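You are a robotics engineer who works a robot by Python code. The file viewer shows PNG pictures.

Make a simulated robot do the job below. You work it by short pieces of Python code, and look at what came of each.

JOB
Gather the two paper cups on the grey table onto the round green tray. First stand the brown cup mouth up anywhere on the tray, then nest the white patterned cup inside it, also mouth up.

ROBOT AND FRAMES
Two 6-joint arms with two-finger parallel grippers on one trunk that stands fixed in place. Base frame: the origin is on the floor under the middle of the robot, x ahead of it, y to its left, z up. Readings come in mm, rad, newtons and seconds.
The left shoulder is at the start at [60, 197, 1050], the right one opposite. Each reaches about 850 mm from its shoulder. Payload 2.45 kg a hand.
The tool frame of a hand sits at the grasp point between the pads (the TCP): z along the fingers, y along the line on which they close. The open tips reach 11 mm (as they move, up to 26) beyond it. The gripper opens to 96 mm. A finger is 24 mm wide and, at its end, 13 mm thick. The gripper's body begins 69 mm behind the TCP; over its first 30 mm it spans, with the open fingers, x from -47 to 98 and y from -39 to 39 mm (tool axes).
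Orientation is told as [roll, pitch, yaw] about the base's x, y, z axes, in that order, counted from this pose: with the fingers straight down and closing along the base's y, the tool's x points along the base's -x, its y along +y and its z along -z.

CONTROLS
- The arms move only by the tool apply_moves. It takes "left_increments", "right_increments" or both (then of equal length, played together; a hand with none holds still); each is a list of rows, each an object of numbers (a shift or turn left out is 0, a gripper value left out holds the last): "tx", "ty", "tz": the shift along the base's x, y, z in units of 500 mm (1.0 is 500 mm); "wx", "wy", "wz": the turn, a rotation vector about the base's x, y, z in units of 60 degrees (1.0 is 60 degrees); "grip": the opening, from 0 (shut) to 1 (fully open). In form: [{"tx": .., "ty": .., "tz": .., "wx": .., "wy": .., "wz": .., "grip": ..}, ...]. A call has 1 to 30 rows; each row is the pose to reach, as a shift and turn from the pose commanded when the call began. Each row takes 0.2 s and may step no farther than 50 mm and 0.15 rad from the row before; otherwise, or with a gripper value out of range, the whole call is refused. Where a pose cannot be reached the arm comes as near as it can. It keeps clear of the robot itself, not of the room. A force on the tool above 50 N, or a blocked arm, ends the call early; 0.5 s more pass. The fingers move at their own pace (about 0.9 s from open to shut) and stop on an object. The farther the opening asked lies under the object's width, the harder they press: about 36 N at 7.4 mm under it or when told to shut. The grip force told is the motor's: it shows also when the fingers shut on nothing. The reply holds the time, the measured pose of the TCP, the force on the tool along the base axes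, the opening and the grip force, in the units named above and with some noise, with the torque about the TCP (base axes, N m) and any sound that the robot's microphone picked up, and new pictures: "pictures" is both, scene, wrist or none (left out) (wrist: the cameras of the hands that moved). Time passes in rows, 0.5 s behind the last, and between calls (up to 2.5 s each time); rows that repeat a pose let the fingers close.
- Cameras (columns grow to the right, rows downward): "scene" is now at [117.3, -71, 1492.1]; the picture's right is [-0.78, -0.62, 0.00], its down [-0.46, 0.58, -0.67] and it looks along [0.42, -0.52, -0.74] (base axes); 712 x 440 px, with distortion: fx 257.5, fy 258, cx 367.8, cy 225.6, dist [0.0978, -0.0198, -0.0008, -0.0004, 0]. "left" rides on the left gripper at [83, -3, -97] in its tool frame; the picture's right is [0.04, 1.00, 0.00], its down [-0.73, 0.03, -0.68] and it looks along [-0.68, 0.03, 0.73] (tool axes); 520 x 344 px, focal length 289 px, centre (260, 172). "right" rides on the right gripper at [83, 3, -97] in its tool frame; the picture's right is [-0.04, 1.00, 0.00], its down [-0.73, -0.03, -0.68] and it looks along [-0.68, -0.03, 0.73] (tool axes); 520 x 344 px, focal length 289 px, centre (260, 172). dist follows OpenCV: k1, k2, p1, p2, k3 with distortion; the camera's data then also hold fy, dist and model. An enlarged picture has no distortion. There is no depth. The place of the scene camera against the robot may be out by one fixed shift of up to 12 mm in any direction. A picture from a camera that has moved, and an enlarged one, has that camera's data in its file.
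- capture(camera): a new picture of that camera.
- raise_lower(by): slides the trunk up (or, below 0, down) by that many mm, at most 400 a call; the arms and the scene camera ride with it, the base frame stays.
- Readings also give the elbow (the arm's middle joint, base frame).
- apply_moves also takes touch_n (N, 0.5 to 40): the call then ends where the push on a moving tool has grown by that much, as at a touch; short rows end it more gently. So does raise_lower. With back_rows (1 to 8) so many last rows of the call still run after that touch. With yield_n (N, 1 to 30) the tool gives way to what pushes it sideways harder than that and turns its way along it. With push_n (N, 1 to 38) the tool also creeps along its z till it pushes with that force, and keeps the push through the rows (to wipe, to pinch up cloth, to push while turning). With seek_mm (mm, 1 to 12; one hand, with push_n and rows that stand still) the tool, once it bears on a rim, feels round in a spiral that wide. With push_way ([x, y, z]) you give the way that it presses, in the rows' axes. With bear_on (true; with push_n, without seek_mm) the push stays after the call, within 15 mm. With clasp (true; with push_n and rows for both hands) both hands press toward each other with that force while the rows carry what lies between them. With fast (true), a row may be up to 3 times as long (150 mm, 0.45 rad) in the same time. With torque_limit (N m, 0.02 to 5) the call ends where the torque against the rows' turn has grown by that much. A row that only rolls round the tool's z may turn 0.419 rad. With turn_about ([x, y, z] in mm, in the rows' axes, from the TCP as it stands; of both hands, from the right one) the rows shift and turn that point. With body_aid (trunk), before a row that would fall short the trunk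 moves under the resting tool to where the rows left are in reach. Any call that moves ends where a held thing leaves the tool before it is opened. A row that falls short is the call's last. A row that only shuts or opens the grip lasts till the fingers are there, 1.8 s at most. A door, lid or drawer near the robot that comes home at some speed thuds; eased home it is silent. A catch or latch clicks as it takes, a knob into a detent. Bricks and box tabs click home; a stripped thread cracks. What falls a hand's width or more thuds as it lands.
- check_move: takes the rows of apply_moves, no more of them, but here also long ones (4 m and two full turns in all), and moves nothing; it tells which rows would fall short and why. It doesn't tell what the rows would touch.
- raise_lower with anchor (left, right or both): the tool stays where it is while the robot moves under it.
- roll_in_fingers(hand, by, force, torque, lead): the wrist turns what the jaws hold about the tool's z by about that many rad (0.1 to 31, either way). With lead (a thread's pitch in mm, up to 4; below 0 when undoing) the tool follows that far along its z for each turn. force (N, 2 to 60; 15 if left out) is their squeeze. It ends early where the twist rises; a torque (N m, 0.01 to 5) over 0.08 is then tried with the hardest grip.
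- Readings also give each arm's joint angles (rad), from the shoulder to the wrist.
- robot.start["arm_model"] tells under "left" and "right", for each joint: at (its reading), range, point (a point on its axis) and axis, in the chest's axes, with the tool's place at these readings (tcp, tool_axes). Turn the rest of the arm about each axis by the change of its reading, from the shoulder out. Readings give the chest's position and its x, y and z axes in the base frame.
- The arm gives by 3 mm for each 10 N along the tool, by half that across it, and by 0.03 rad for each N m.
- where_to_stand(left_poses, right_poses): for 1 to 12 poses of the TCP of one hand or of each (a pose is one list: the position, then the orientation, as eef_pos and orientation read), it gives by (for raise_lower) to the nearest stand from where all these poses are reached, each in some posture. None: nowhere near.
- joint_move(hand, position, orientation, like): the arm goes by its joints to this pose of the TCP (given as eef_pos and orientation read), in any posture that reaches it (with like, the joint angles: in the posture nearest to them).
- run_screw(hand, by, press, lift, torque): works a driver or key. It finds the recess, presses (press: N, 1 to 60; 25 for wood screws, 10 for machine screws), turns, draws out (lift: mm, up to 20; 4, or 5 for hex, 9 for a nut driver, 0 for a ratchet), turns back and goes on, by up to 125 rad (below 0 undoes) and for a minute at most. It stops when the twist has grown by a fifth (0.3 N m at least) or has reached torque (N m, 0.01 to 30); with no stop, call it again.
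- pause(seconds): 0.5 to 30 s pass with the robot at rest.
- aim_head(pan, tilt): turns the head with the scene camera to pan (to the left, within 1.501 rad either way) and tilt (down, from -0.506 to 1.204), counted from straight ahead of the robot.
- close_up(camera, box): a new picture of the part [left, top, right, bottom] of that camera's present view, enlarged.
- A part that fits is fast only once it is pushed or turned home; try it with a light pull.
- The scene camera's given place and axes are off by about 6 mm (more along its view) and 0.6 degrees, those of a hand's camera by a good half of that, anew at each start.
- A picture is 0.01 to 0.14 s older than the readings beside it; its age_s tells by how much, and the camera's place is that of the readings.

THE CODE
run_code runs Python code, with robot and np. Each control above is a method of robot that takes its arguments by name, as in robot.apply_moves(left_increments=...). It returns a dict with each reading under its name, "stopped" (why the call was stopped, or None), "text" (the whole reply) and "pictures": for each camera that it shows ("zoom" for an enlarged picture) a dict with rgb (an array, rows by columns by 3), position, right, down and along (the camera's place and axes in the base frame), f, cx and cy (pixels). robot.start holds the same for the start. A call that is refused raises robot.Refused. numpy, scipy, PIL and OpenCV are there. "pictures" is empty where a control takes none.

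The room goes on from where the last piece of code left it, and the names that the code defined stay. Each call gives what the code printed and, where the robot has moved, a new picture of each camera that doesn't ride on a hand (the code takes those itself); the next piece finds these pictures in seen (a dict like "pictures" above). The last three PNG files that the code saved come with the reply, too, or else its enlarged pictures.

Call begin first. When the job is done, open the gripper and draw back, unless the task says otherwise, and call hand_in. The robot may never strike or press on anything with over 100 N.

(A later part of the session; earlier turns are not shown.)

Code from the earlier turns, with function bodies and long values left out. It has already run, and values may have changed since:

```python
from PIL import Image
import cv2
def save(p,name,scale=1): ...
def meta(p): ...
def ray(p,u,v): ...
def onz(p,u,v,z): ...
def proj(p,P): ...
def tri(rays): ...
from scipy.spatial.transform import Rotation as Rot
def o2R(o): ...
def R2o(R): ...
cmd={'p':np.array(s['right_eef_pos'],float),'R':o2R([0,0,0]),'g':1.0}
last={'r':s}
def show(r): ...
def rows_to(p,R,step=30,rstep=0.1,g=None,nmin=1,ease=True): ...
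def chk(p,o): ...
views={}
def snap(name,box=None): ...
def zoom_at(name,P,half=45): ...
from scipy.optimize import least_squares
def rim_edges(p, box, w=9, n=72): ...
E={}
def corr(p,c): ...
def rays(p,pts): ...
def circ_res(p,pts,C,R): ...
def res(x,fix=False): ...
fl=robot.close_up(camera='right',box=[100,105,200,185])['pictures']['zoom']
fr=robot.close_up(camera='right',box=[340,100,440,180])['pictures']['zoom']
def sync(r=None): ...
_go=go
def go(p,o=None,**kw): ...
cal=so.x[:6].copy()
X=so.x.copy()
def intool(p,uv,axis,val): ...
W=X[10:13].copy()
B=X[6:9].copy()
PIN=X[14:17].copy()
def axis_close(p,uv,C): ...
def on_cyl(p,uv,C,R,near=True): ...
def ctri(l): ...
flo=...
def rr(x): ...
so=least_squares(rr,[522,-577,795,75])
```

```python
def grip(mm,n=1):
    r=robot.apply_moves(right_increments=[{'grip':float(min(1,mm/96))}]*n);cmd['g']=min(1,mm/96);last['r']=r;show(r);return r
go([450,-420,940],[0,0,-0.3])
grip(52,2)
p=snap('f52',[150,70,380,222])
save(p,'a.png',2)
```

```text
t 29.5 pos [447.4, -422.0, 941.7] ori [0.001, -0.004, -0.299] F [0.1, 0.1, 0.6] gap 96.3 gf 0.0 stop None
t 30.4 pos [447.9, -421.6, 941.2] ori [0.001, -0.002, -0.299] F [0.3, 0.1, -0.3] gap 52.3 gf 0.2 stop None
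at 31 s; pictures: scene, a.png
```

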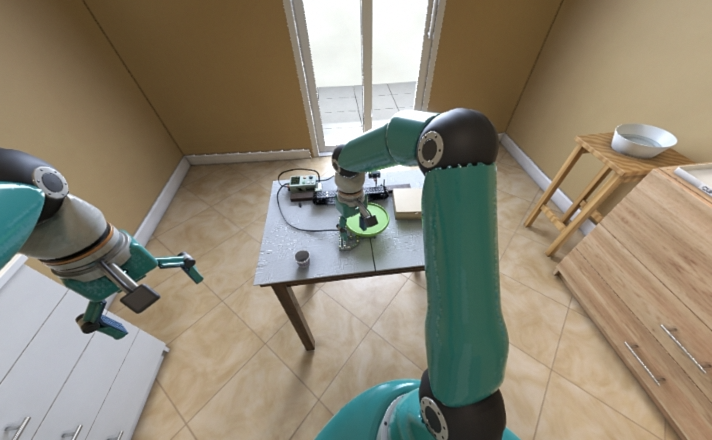

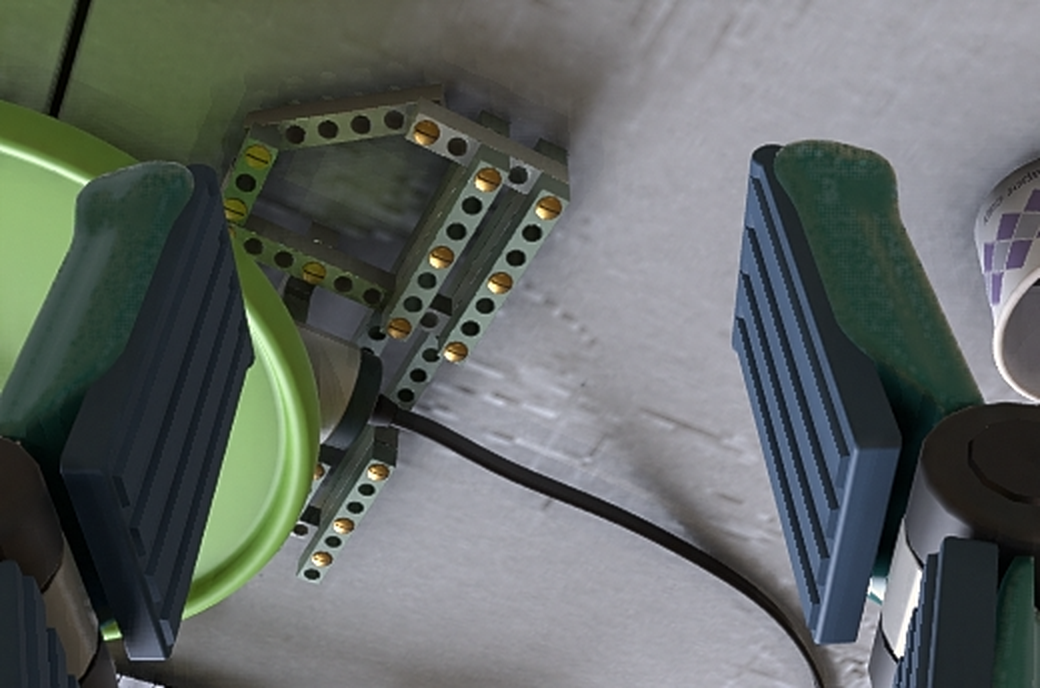

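```python
p=views['f52']
for uv,x in[((216,168),12),((255,360),-12),((110,474),12),((167,660),-12),((753,148),12),((732,346),-12),((856,450),12),((815,643),-12)]:
    print(np.round(intool(p,np.array(uv)/2,0,x),1))
for q,uv,x in[(fl,(216,86),12),(fl,(288,272),-12),(fr,(718-520,74),12),(fr,(665-520,268),-12)]:
    print('open',np.round(intool(q,uv,0,x),1))
YAW=-0.9
go([B[0],B[1],930],[0,0,YAW],g=80/96)
go([B[0],B[1],840],step=25)
z=zoom_at('b3',B,90);save(z,'a.png',2)
print(proj(corr(z,cal),B))
```

```text
[ 12.  -27.9  25.8]
[-12.  -27.8  25. ]
[ 12.  -29.  -18.5]
[-12.  -30.  -17.3]
[12.  25.7 26.1]
[-12.   25.5  24.9]
[ 12.   27.  -18.2]
[-12.   27.3 -17.2]
open [ 12.  -52.1  12.7]
open [-12.  -51.1  11. ]
open [12.  49.9 13.5]
open [-12.   49.1  11.5]
t 34.6 pos [258.9, -751.4, 930.2] ori [0.006, 0.002, -0.899] F [-0.5, 0.3, 1.3] gap 80.5 gf 0.0 stop None
t 36.3 pos [259.7, -749.8, 841.6] ori [0.006, 0.002, -0.899] F [0.9, -0.2, 0.3] gap 80.5 gf 0.0 stop None
[[262.24591965 164.9514436 ]]
at 37 s; pictures: scene, a.png
```

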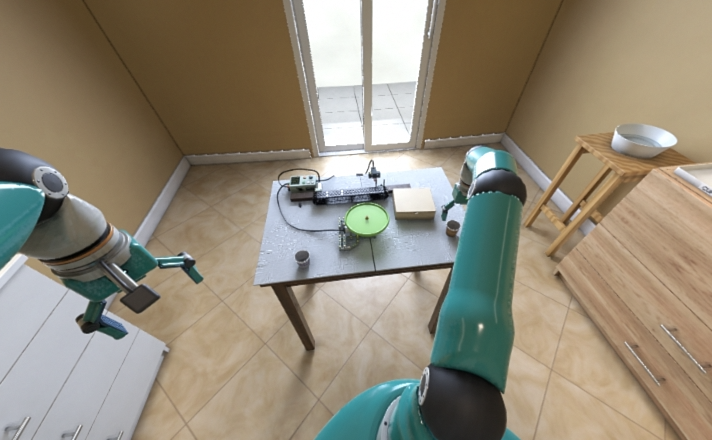

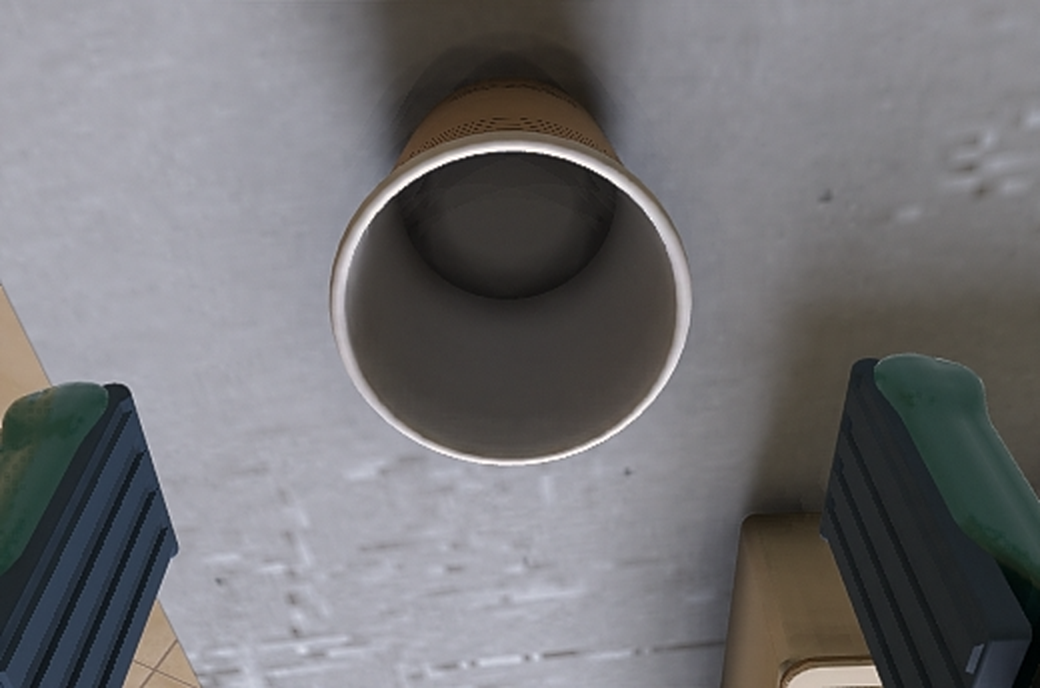

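```python
def fit_rim(name,box,R=24.9,w=9,z0=789,tilt=False):
    p=views[name];ins,outs=rim_edges(p,box,w=w);pts=(ins+outs)/2;q=corr(p,cal)
    o,d=rays(q,pts.mean(0));C0=o+d[0]*(z0-o[2])/d[0][2]
    if not tilt:
        so=least_squares(lambda x:circ_res(q,pts,x,R),C0,loss='soft_l1',f_scale=0.3)
        C=so.x;n=np.array([0,0,1.])
    else:
        o,d=rays(q,pts)
        def f(x):
            n=np.array([x[3],x[4],1.]);n/=np.linalg.norm(n)
            P=o+d*(((x[:3]-o)@n)/(d@n))[:,None];return np.linalg.norm(P-x[:3],axis=1)-R
        so=least_squares(f,np.r_[C0,0,0],loss='soft_l1',f_scale=0.3);C=so.x[:3];n=np.array([so.x[3],so.x[4],1.])
    print(name,'C',np.round(C,1),'tool',np.round(p['Rt'].T@(C-p['tcp']),1),'n',np.round(n,3),'rms',np.round(np.median(np.abs(so.fun)),2))
    return C
C=fit_rim('b3',np.array([329,130,692,466])/2);fit_rim('b3',np.array([329,130,692,466])/2,tilt=True)
def settle(p,tol=0.6):
    # nudge so that the measured TCP is at p
    for i in range(2):
        r=robot.pause(seconds=0.5);e=np.array(p)-np.array(r['right_eef_pos'])
        if np.linalg.norm(e)<tol: break
        go(cmd['p']+e,quiet=True)
    show(robot.pause(seconds=0.5))
go([C[0],C[1],797],step=15)
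z=snap('b4');save(z,'a.png',2)
```

```text
b3 C [ 258.3 -748.9  788. ] tool [ 1.3 -0.9 53.5] n [0. 0. 1.] rms 0.06
b3 C [ 258.5 -749.1  787.5] tool [ 1.1 -0.9 54. ] n [-0.009  0.01   1.   ] rms 0.05
t 38.2 pos [256.0, -751.6, 797.6] ori [0.006, 0.002, -0.899] F [0.3, 0.0, 0.7] gap 80.5 gf 0.0 stop None
at 39 s; pictures: scene, a.png
```

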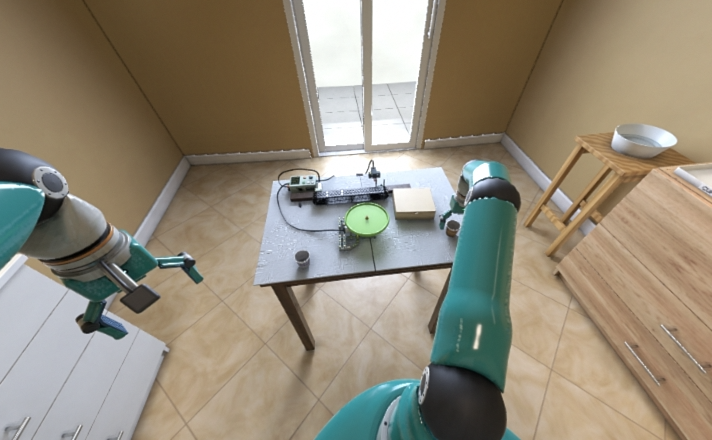

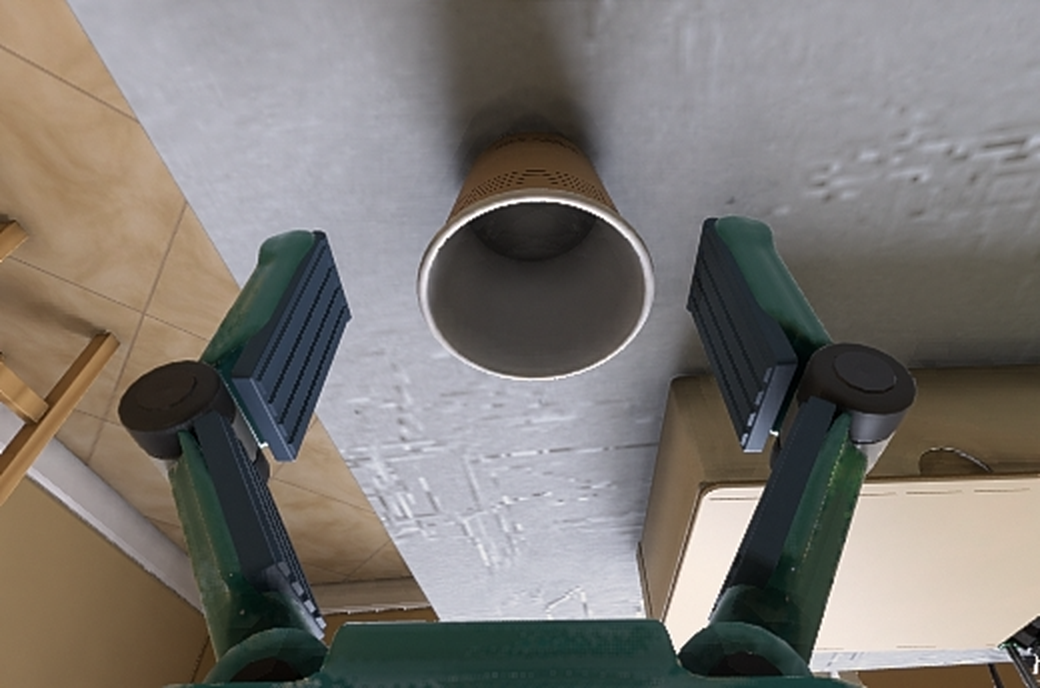

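```python
C=fit_rim('b4',np.array([417,188,656,381])/2,w=5)
YOFF=-1.1
p=views['b4'];e=p['Rt'].T@(C-p['tcp'])-np.array([0,YOFF,0]);e[2]=0
go(cmd['p']+p['Rt']@e)
grip(60,2)
z=snap('b5',[170,60,360,210]);save(z,'a.png',2);print(z['rgb'].shape)
grip(54,2)
z=snap('b6',[170,60,360,210]);save(z,'b.png',2)
```

```text
b4 C [ 261.  -747.3  789.7] tool [0.4 6.3 8. ] n [0. 0. 1.] rms 0.08
t 39.3 pos [261.7, -745.9, 797.7] ori [0.005, 0.002, -0.9] F [0.2, 0.5, 0.2] gap 80.5 gf 0.0 stop None
t 40.0 pos [262.2, -746.0, 798.1] ori [0.005, 0.004, -0.9] F [0.1, 0.0, 0.1] gap 60.5 gf 0.0 stop None
(344, 520, 3)
t 41.3 pos [261.6, -746.2, 798.0] ori [0.005, 0.004, -0.9] F [0.2, -0.9, 0.2] gap 54.3 gf 0.1 stop None
at 42 s; pictures: scene, a.png, b.png
```

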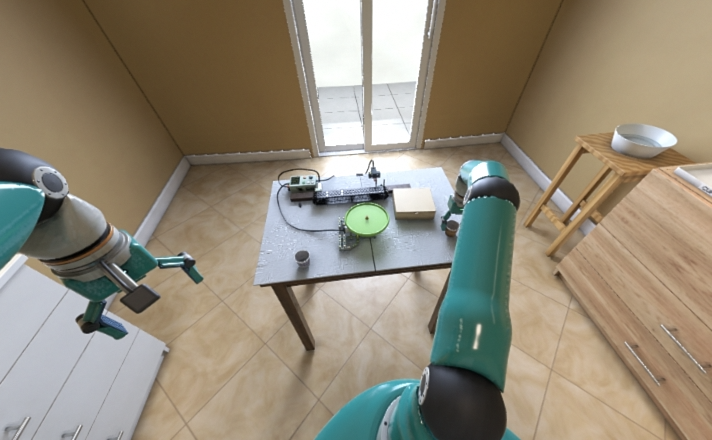

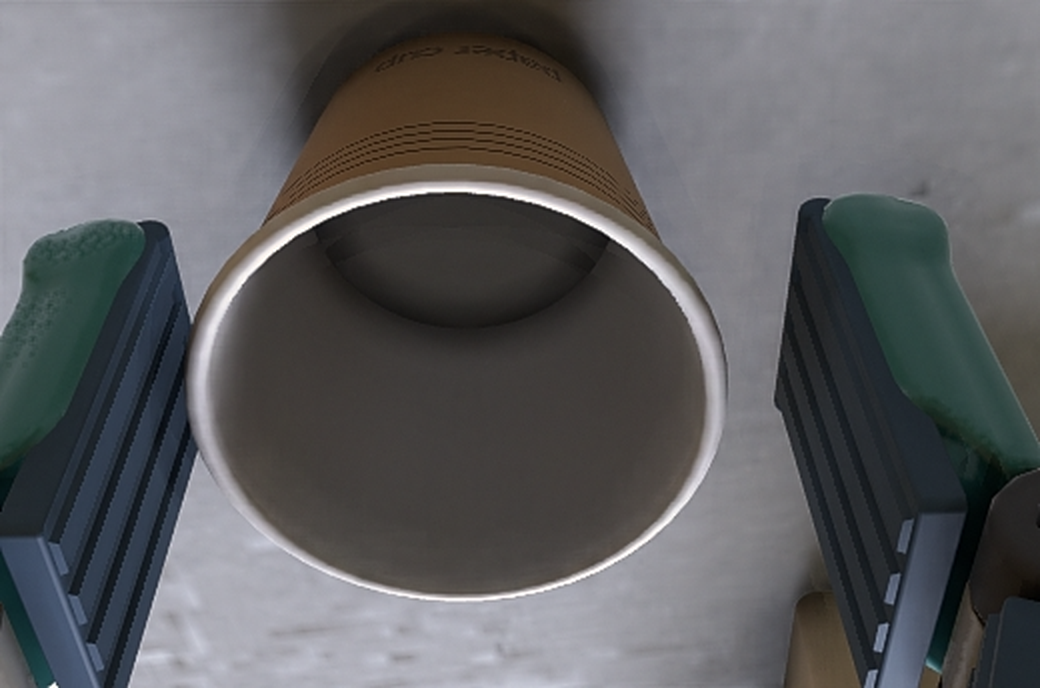

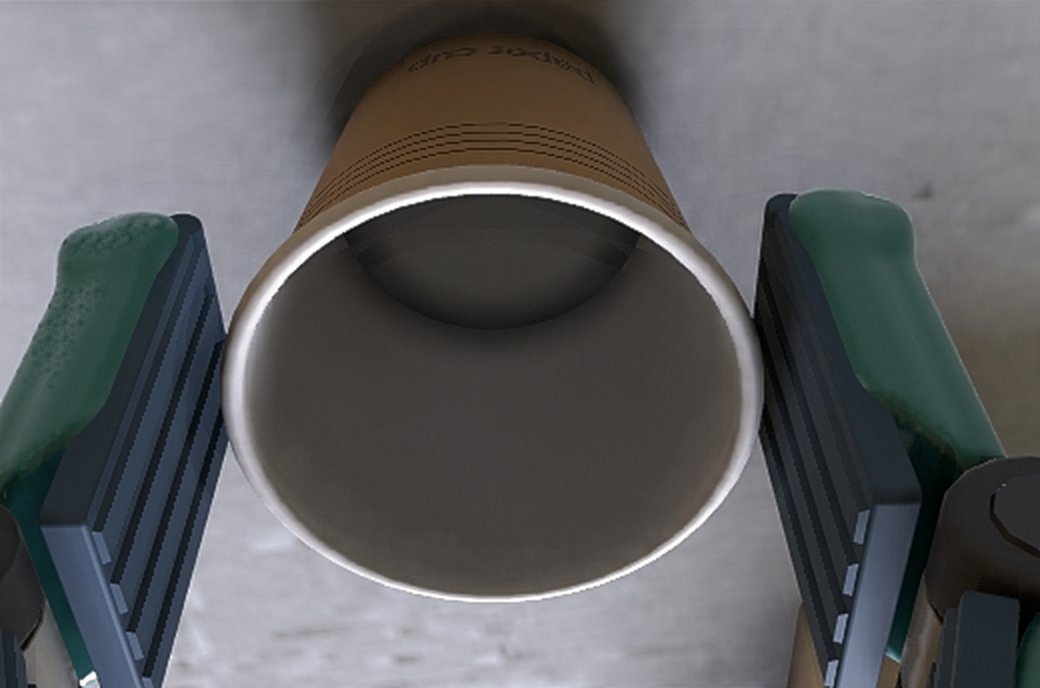

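```python
fit_rim('b5',np.array([187,165,728,602])/2,w=10);fit_rim('b6',np.array([223,166,765,603])/2,w=10)
r=grip(50.9,3)
r=robot.pause(seconds=0.5);show(r)
```

```text
b5 C [ 259.4 -748.   789.2] tool [ 0.1 -3.4  8.8] n [0. 0. 1.] rms 0.08
b6 C [ 261.6 -746.   789.3] tool [0.1 0.  8.6] n [0. 0. 1.] rms 0.08
t 42.6 pos [262.8, -745.4, 797.1] ori [0.005, 0.004, -0.9] F [0.7, -0.3, 0.9] gap 51.5 gf 0.7 stop None
t 43.1 pos [262.8, -745.4, 797.1] ori [0.005, 0.004, -0.9] F [-0.3, 0.6, 0.0] gap 51.5 gf 0.6 stop None
at 43 s; pictures: scene
```

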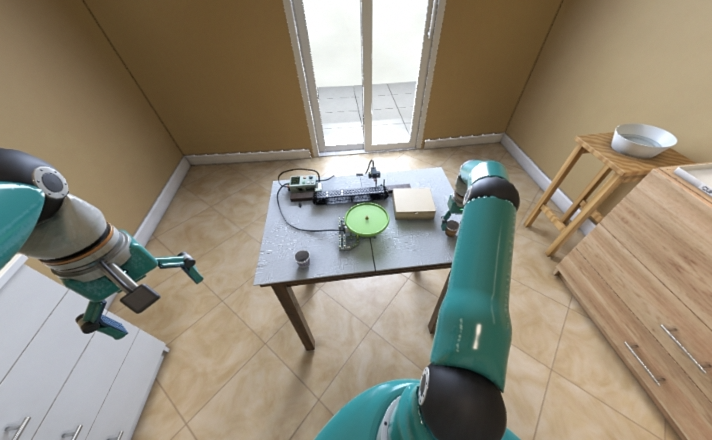

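```python
r=grip(49.9,5)
r=robot.pause(seconds=0.5);show(r)
z=snap('b7',[170,60,360,210]);save(z,'a.png',2)
fit_rim('b7',np.array([223,166,765,603])/2,w=10,tilt=True)
```

```text
t 44.8 pos [261.9, -746.7, 797.8] ori [0.004, 0.0, -0.899] F [0.0, -0.9, 0.4] gap 50.2 gf 0.6 stop stopped in row 5 (right hand): the held thing left the tool; the commanded pose is now the measured one
t 45.3 pos [261.9, -746.7, 797.8] ori [0.004, 0.0, -0.899] F [-0.3, 0.3, -0.3] gap 50.2 gf 0.9 stop None
b7 C [ 263.  -746.1  787.9] tool [-0.2  1.2  9.9] n [-0.011  0.032  1.   ] rms 0.03
at 46 s; pictures: scene, a.png
```

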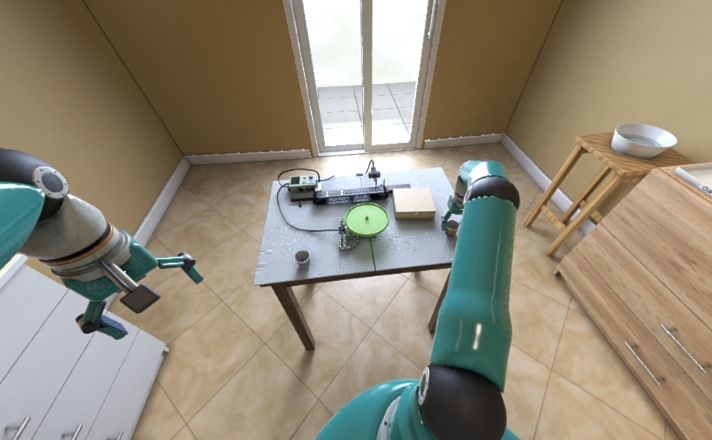

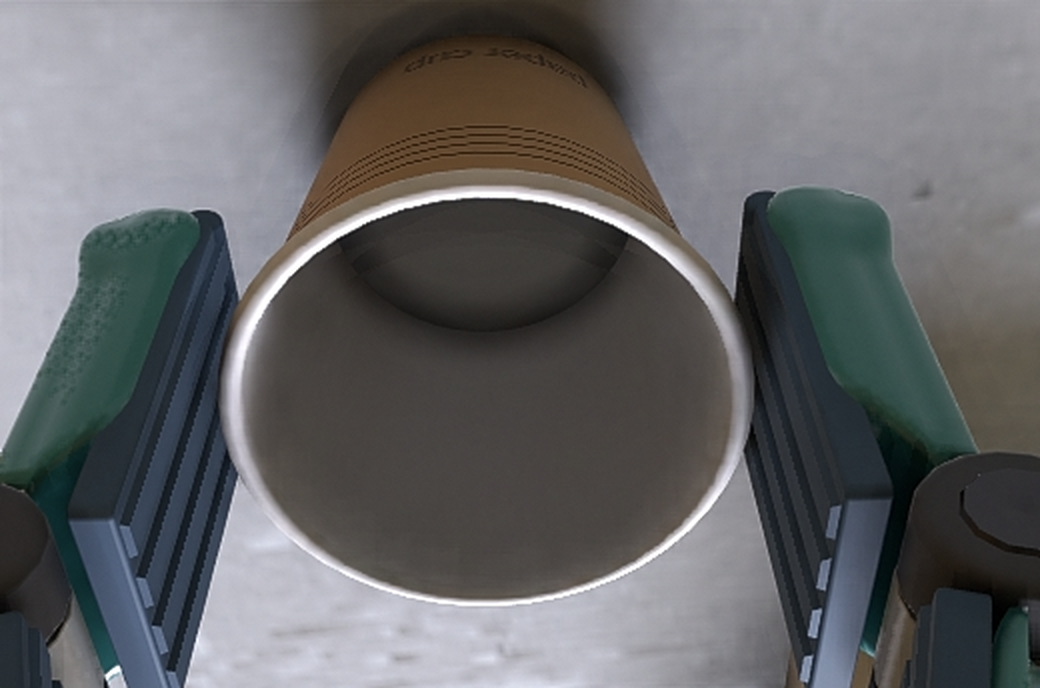

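```python
sync()
P0=cmd['p'].copy()
go(P0+[0,0,15],step=6)
z=snap('b8',[170,60,360,210]);save(z,'a.png',2)
fit_rim('b8',np.array([223,166,765,603])/2,w=10,tilt=True)
show(robot.pause(seconds=1))
```

```text
t 47.4 pos [262.1, -745.5, 813.6] ori [0.004, -0.001, -0.9] F [-0.3, -0.3, 0.5] gap 50.2 gf 0.5 stop None
b8 C [ 261.5 -746.   802.4] tool [-0.1 -1.  10.9] n [-0.009  0.031  1.   ] rms 0.03
t 48.9 pos [260.9, -746.7, 813.1] ori [0.005, 0.0, -0.899] F [0.0, -0.1, -0.5] gap 50.2 gf 1.2 stop None
at 49 s; pictures: scene, a.png
```

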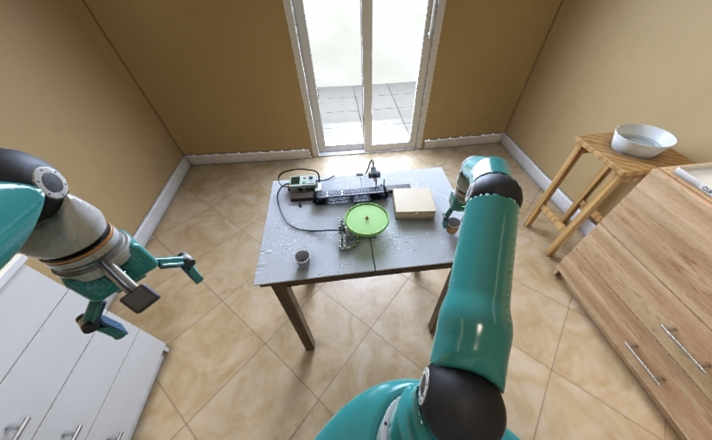

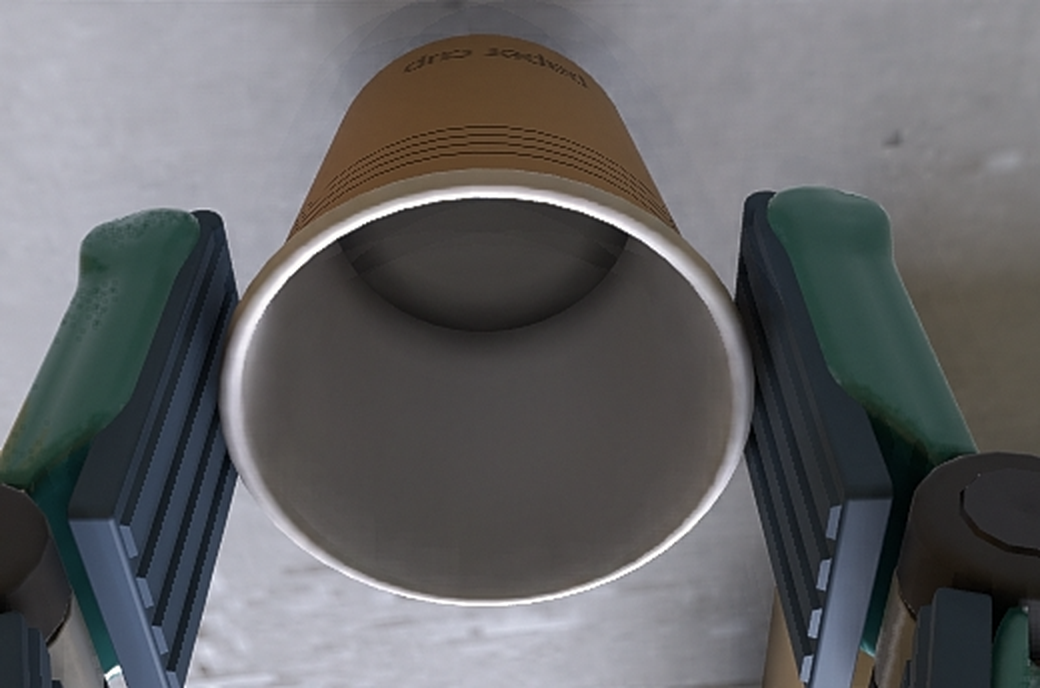

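```python
# fixed camera-in-tool transform, so that tool-frame results are free of reading noise
vs=[v for k,v in views.items()]
cp=np.mean([v['Rt'].T@(np.array(v['position'])-v['tcp']) for v in vs],0)
cR=Rot.from_matrix([v['Rt'].T@np.stack([v['right'],v['down'],v['along']],1) for v in vs]).mean().as_matrix()
print(cp,np.round(cR,3))
_snap=snap
def snap(name,box=None):
    p=_snap(name,box)
    p['Rt']=np.stack([p['right'],p['down'],p['along']],1)@cR.T
    p['tcp']=np.array(p['position'])-p['Rt']@cp
    return p
go([cmd['p'][0],cmd['p'][1],920],step=20)
TG=PIN[:2]+39*np.array([-np.cos(YAW),-np.sin(YAW)]);print(TG)
go([TG[0],TG[1],920],[0,0,YAW],step=22)
z=snap('p0');save(z,'a.png',2)
go([TG[0],TG[1],880],step=12)
z=snap('p1');save(z,'b.png',2)
```

```text
[ 83.98529638   4.36406747 -95.1719722 ] [[-0.04  -0.734 -0.678]
 [ 0.999 -0.029 -0.027]
 [ 0.    -0.679  0.734]]
t 51.0 pos [260.9, -746.7, 918.3] ori [0.005, 0.0, -0.899] F [0.0, -0.2, -0.5] gap 50.2 gf 0.5 stop None
[ 497.59559109 -546.43727362]
t 55.8 pos [497.9, -545.0, 919.8] ori [0.003, 0.002, -0.899] F [0.0, 0.3, -1.0] gap 50.2 gf 0.5 stop None
t 57.6 pos [497.6, -545.1, 878.1] ori [0.003, 0.001, -0.901] F [-0.1, -1.3, 0.3] gap 50.2 gf 0.5 stop None
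at 58 s; pictures: scene, a.png, b.png
```

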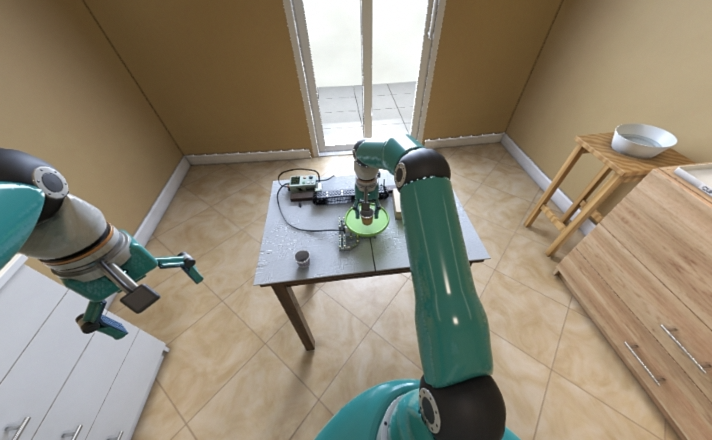

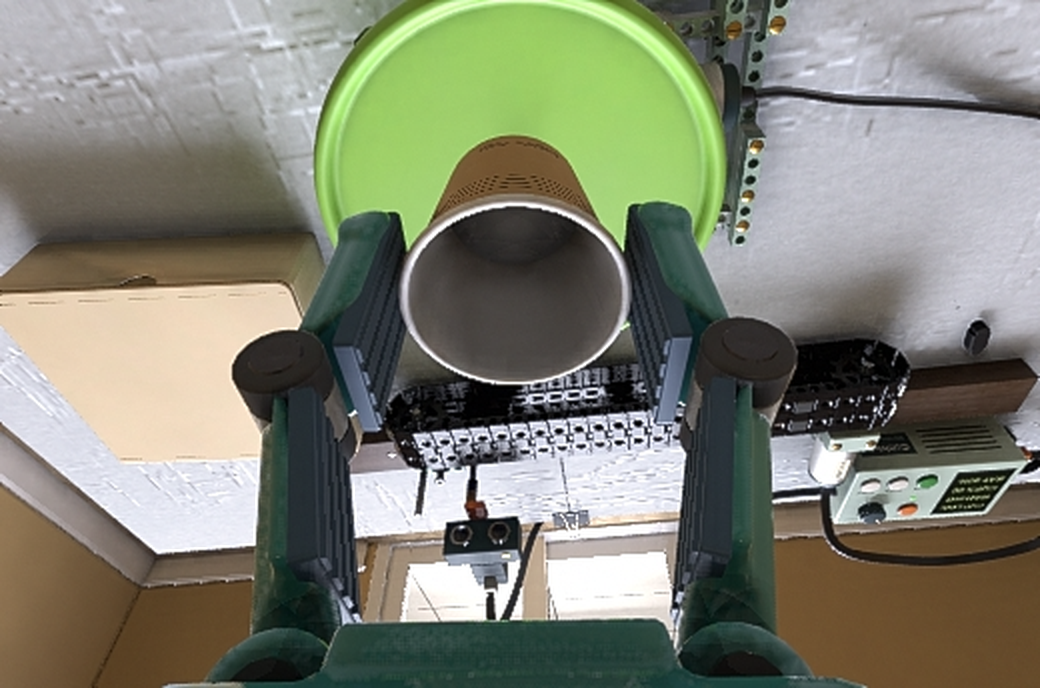

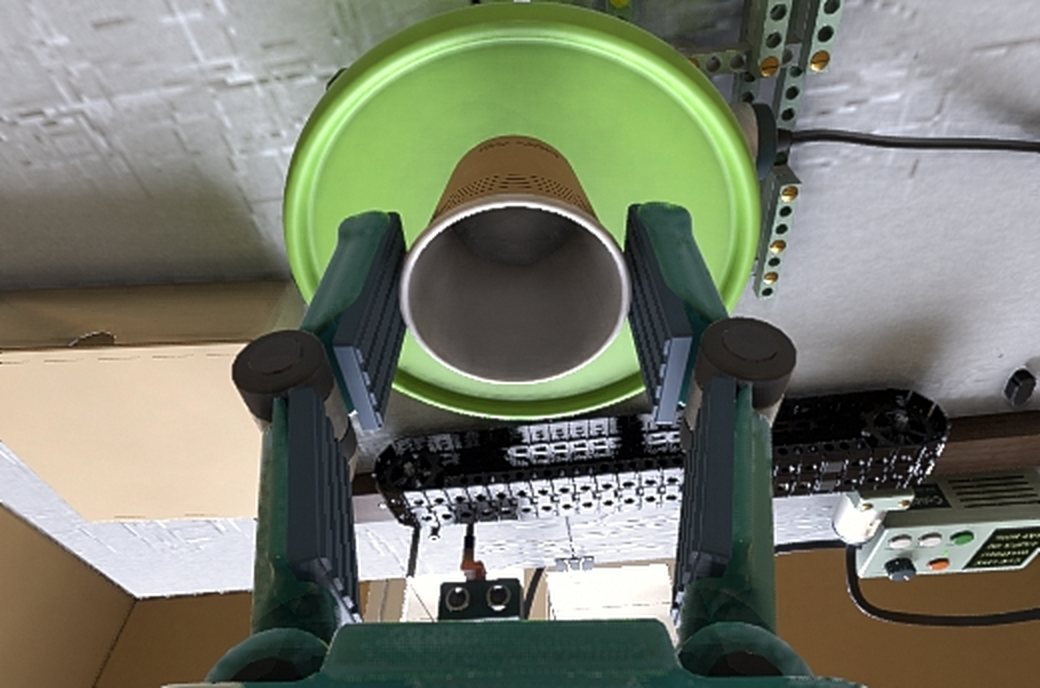

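```python
BOX=[170,60,360,210]
def rimfit_quiet(p,box,w=10):
    ins,outs=rim_edges(p,box,w=w);pts=(ins+outs)/2
    e=cv2.fitEllipse(pts.astype(np.float32));return np.round([e[0][0],e[0][1],*e[1]],2)
rb0=np.array([223,166,765,603])/2
go([TG[0],TG[1],862],step=6)
ref=rimfit_quiet(snap('d0',BOX),rb0);print(ref)
for i in range(1,9):
    r=go(cmd['p']-[0,0,1.5],quiet=True)
    p=snap('d%d'%i,BOX);e=rimfit_quiet(p,rb0)
    print(i,np.round(cmd['p'][2],1),np.round(p['tcp'],1),r['right_wrist_force'],r['right_finger_force'],np.round(e-ref,2))
    if abs(e[1]-ref[1])>1.0 or r['stopped']: break
save(p,'a.png',2)
save(robot.close_up(camera='scene',box=[335,190,401,242])['pictures']['zoom'],'b.png',1.3)
```

```text
t 59.4 pos [495.9, -545.5, 860.7] ori [0.004, 0.0, -0.9] F [-0.5, -0.3, 0.3] gap 50.2 gf 0.7 stop None
[242.47 198.71 206.01 256.78]
1 860.5 [ 497.  -544.8  861.2] [-0.6, -0.5, 0.5] 1.3 [ 0.16  0.08 -0.21  0.01]
2 859.0 [ 498.3 -544.4  857.7] [0.7, 0.2, 0.0] 0.0 [ 0.12 -0.05  0.04  0.1 ]
3 857.5 [ 497.7 -545.7  856.7] [1.0, 0.2, -0.1] 0.8 [ 0.38  0.03 -0.04  0.25]
4 856.0 [ 498.3 -545.8  856.5] [0.3, -0.3, -0.5] 1.0 [ 0.13  0.02 -0.12  0.11]
5 854.5 [ 497.  -546.1  853.3] [0.1, 0.5, 0.2] 0.4 [ 0.19  0.05 -0.18  0.11]
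6 853.0 [ 497.2 -545.1  851.9] [-0.2, -1.3, -0.8] 0.1 [0.24 0.37 0.39 0.19]
7 851.5 [ 497.  -544.8  851.2] [-0.1, -0.6, 0.1] 0.9 [ 0.18  1.59 -0.35  1.22]
at 67 s; pictures: scene, a.png, b.png
```

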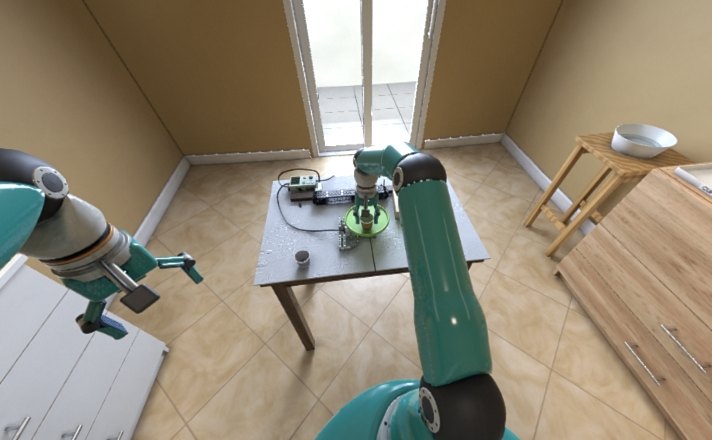

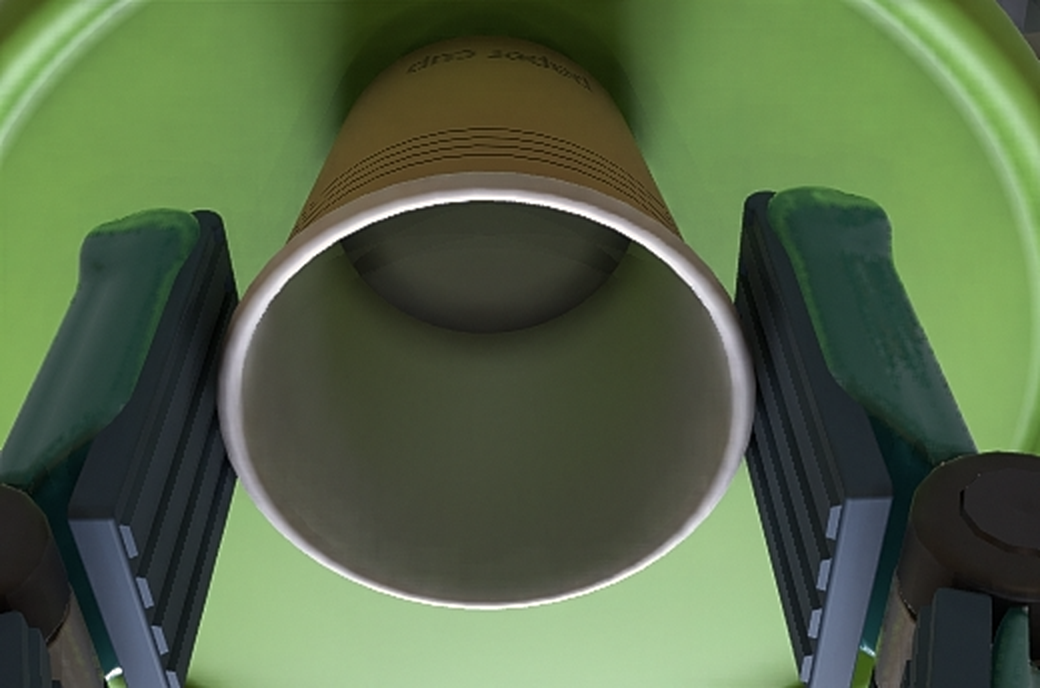

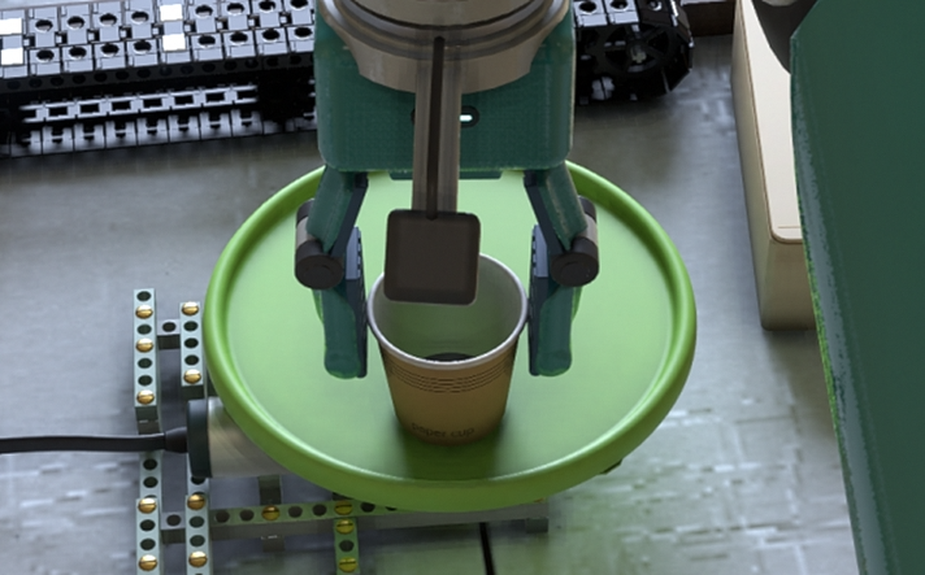

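```python
grip(56,2)
grip(72,2)
p=snap('r0',BOX);save(p,'a.png',2)
try: Bt0=fit_rim('r0',rb0,w=10,z0=844,tilt=True)
except Exception as ex: print(ex)
go(cmd['p']+[0,0,45],step=12)
p=snap('r1',[170,20,360,170]);save(p,'b.png',2)
```

```text
t 68.5 pos [498.6, -545.6, 850.3] ori [0.005, 0.0, -0.9] F [0.0, -0.4, 0.3] gap 56.4 gf 0.1 stop None
t 69.5 pos [498.5, -545.6, 850.6] ori [0.003, 0.0, -0.9] F [-0.2, 0.6, 0.3] gap 72.4 gf 0.1 stop None
r0 C [ 494.4 -542.5  839.9] tool [ 3.  -0.3 10.9] n [-2.241  3.15   1.   ] rms 0.04
t 71.5 pos [497.6, -545.9, 895.2] ori [0.002, 0.001, -0.898] F [0.0, 0.3, 0.8] gap 72.4 gf 0.1 stop None
at 72 s; pictures: scene, a.png, b.png
```

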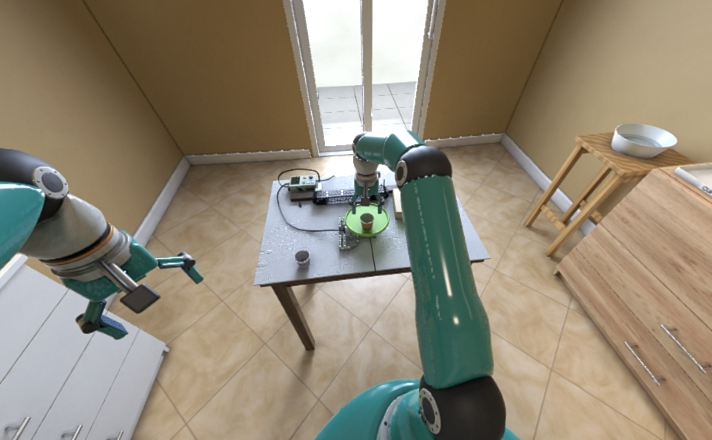

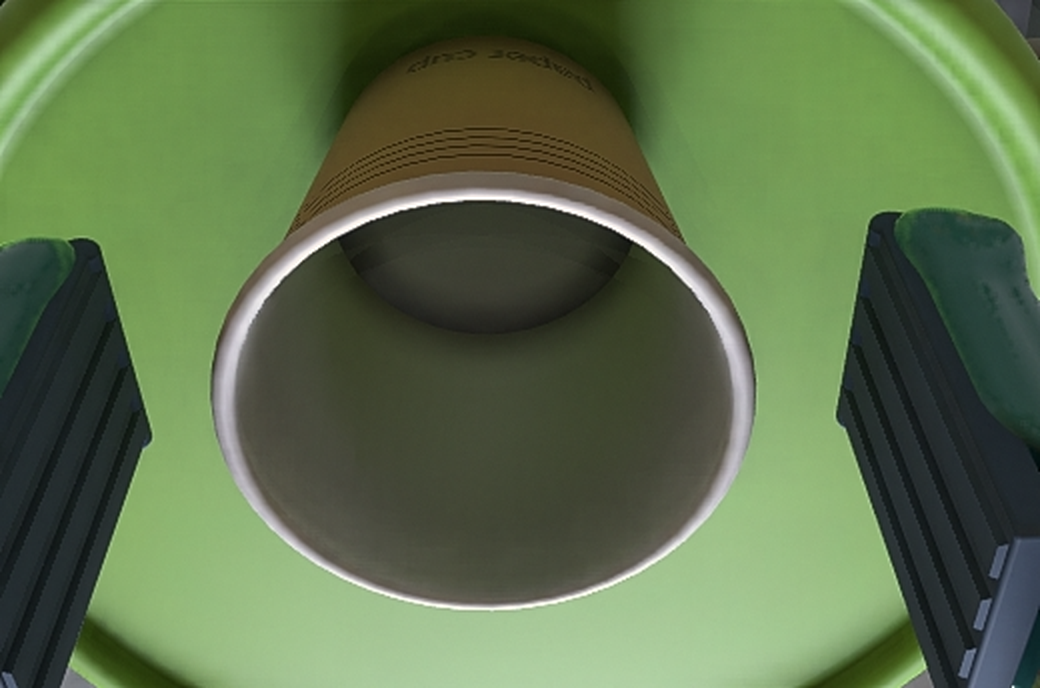

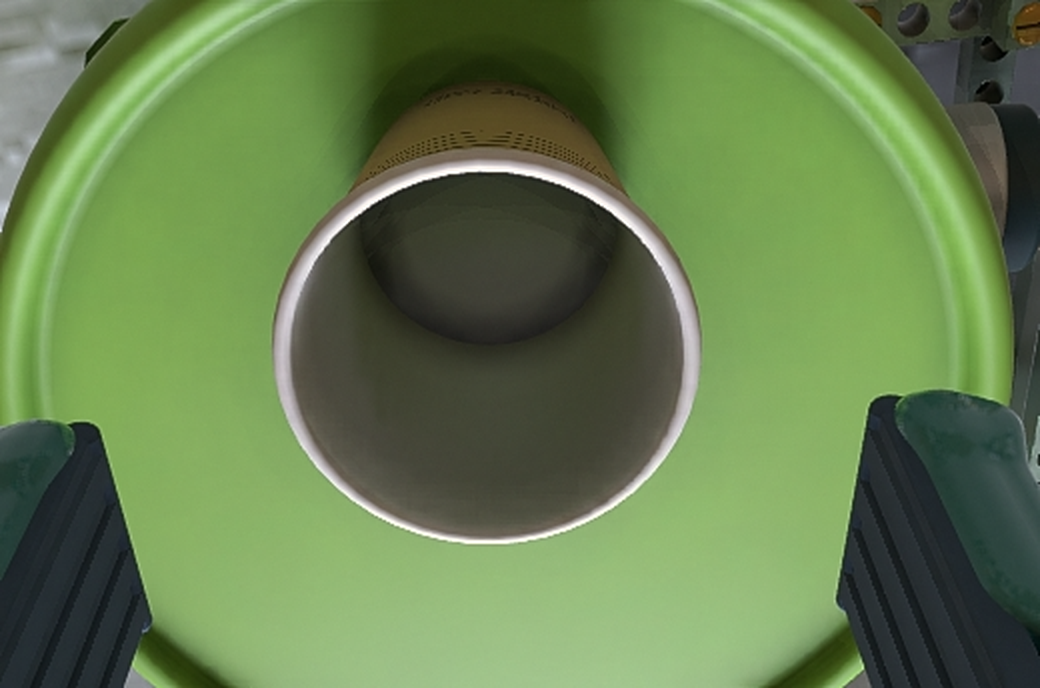

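```python
Bt0=fit_rim('r0',np.array([211,171,756,611])/2,w=10,z0=843)
Bt1=fit_rim('r1',np.array([272,149,702,545])/2,w=9,z0=843)
BT=(Bt0+Bt1)/2; CMD_B=cmd['p'].copy(); print(BT,CMD_B)
go([cmd['p'][0],cmd['p'][1],930],step=20)
go([W[0],W[1],930],[0,0,YAW],step=35)
go([W[0],W[1],835],step=22)
p=snap('w5',[170,20,360,170]);save(p,'a.png',2)
```

```text
r0 C [ 496.2 -545.1  843.6] tool [-0.1 -0.5  7.2] n [0. 0. 1.] rms 0.15
r1 C [ 496.3 -546.8  843.3] tool [-0.4 -0.5 52.9] n [0. 0. 1.] rms 0.13
[ 496.24065329 -545.95411985  843.44117413] [ 497.59559109 -546.43727362  896.5       ]
t 73.0 pos [497.9, -545.1, 929.6] ori [0.004, 0.001, -0.898] F [-0.5, -0.7, 0.6] gap 72.4 gf 0.1 stop None
t 75.6 pos [593.5, -320.9, 929.3] ori [0.001, 0.003, -0.9] F [-0.5, -0.2, 0.1] gap 72.4 gf 0.0 stop None
t 77.4 pos [592.5, -319.9, 833.2] ori [0.001, 0.0, -0.899] F [-0.9, 0.5, 1.1] gap 72.4 gf 0.1 stop None
at 78 s; pictures: scene, a.png
```

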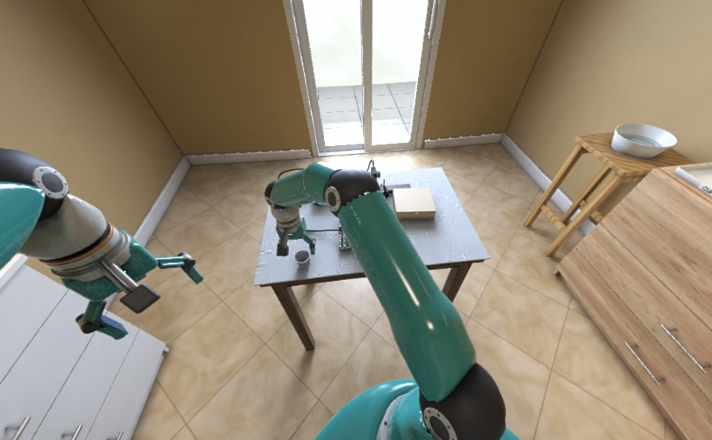

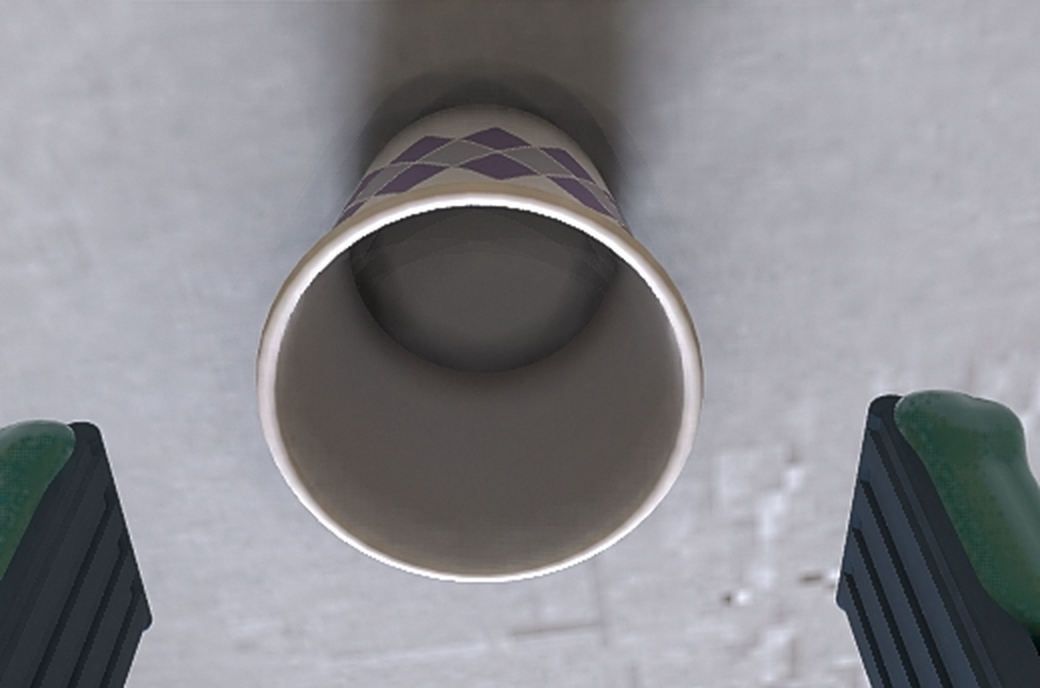

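```python
C=fit_rim('w5',np.array([257,182,704,583])/2,w=9)
def boxfor(p,C,R=26.1):
    th=np.linspace(0,2*np.pi,60);uv=proj(corr(p,cal),np.c_[C[0]+R*np.cos(th),C[1]+R*np.sin(th),np.full(60,C[2])])
    return np.r_[uv.min(0),uv.max(0)]
p=views['w5'];e=p['Rt'].T@(C-p['tcp'])-np.array([0,-0.5,20]);print(e)
go(cmd['p']+p['Rt']@e,step=8)
p=snap('w6',BOX);save(p,'a.png',2)
C=fit_rim('w6',boxfor(p,C),w=11)
```

```text
w5 C [ 591.7 -321.7  787.9] tool [-0.7 -1.4 45.1] n [0. 0. 1.] rms 0.09
[-0.74879037 -0.86709035 25.09970925]
t 79.1 pos [593.7, -322.1, 808.8] ori [0.001, 0.002, -0.899] F [0.0, 0.4, 0.4] gap 72.4 gf 0.2 stop None
w6 C [ 592.1 -321.7  788.5] tool [ 1.3  0.4 20.5] n [0. 0. 1.] rms 0.1
at 80 s; pictures: scene, a.png
```

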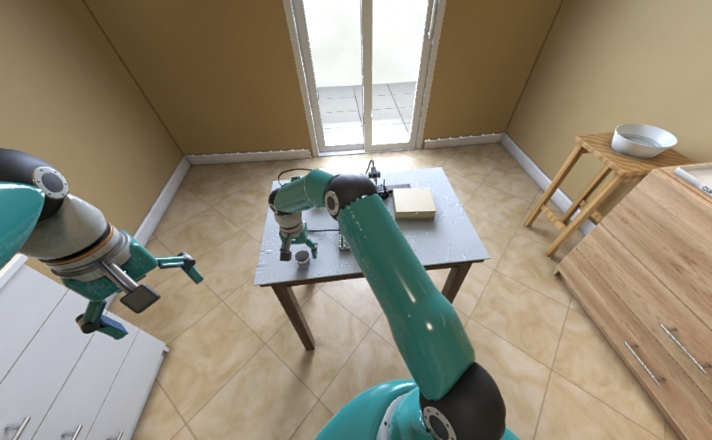

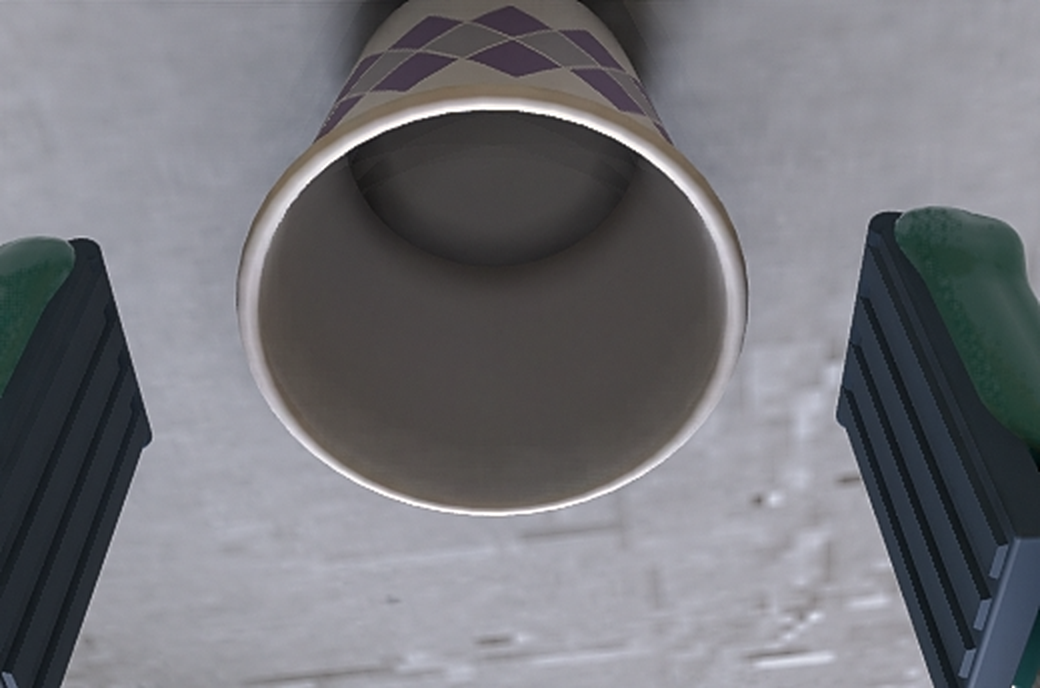

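```python
go(cmd['p']+[0,0,-1.0])
grip(60,2);grip(53.5,2)
p=snap('w7',BOX);save(p,'a.png',2);C=fit_rim('w7',boxfor(p,C),w=11)
r=grip(49.6,3)
if r['stopped']: sync()
p=snap('w8',BOX);save(p,'b.png',2);C=fit_rim('w8',boxfor(p,C),w=11)
show(robot.pause(seconds=1))
```

```text
t 80.1 pos [593.6, -321.1, 808.5] ori [0.001, 0.002, -0.899] F [0.9, 0.7, 0.3] gap 72.4 gf 0.1 stop None
t 81.1 pos [593.9, -321.7, 807.8] ori [0.001, 0.002, -0.899] F [-1.0, 0.7, 0.4] gap 60.4 gf 0.1 stop None
t 81.9 pos [593.0, -322.8, 807.5] ori [0.001, 0.003, -0.899] F [-0.6, 0.2, -1.0] gap 53.5 gf 0.0 stop None
w7 C [ 592.1 -320.9  789.3] tool [ 1.8 -0.4 19.4] n [0. 0. 1.] rms 0.12
t 83.2 pos [593.1, -321.8, 809.5] ori [-0.001, 0.003, -0.898] F [-0.2, -0.5, 1.1] gap 49.5 gf 0.9 stop None
w8 C [ 592.1 -323.6  787.2] tool [-0.1 -0.3 21.5] n [0. 0. 1.] rms 0.36
t 84.7 pos [593.1, -321.8, 809.5] ori [0.0, 0.004, -0.9] F [-0.4, 0.4, -0.4] gap 49.5 gf 0.5 stop None
at 85 s; pictures: scene, a.png, b.png
```

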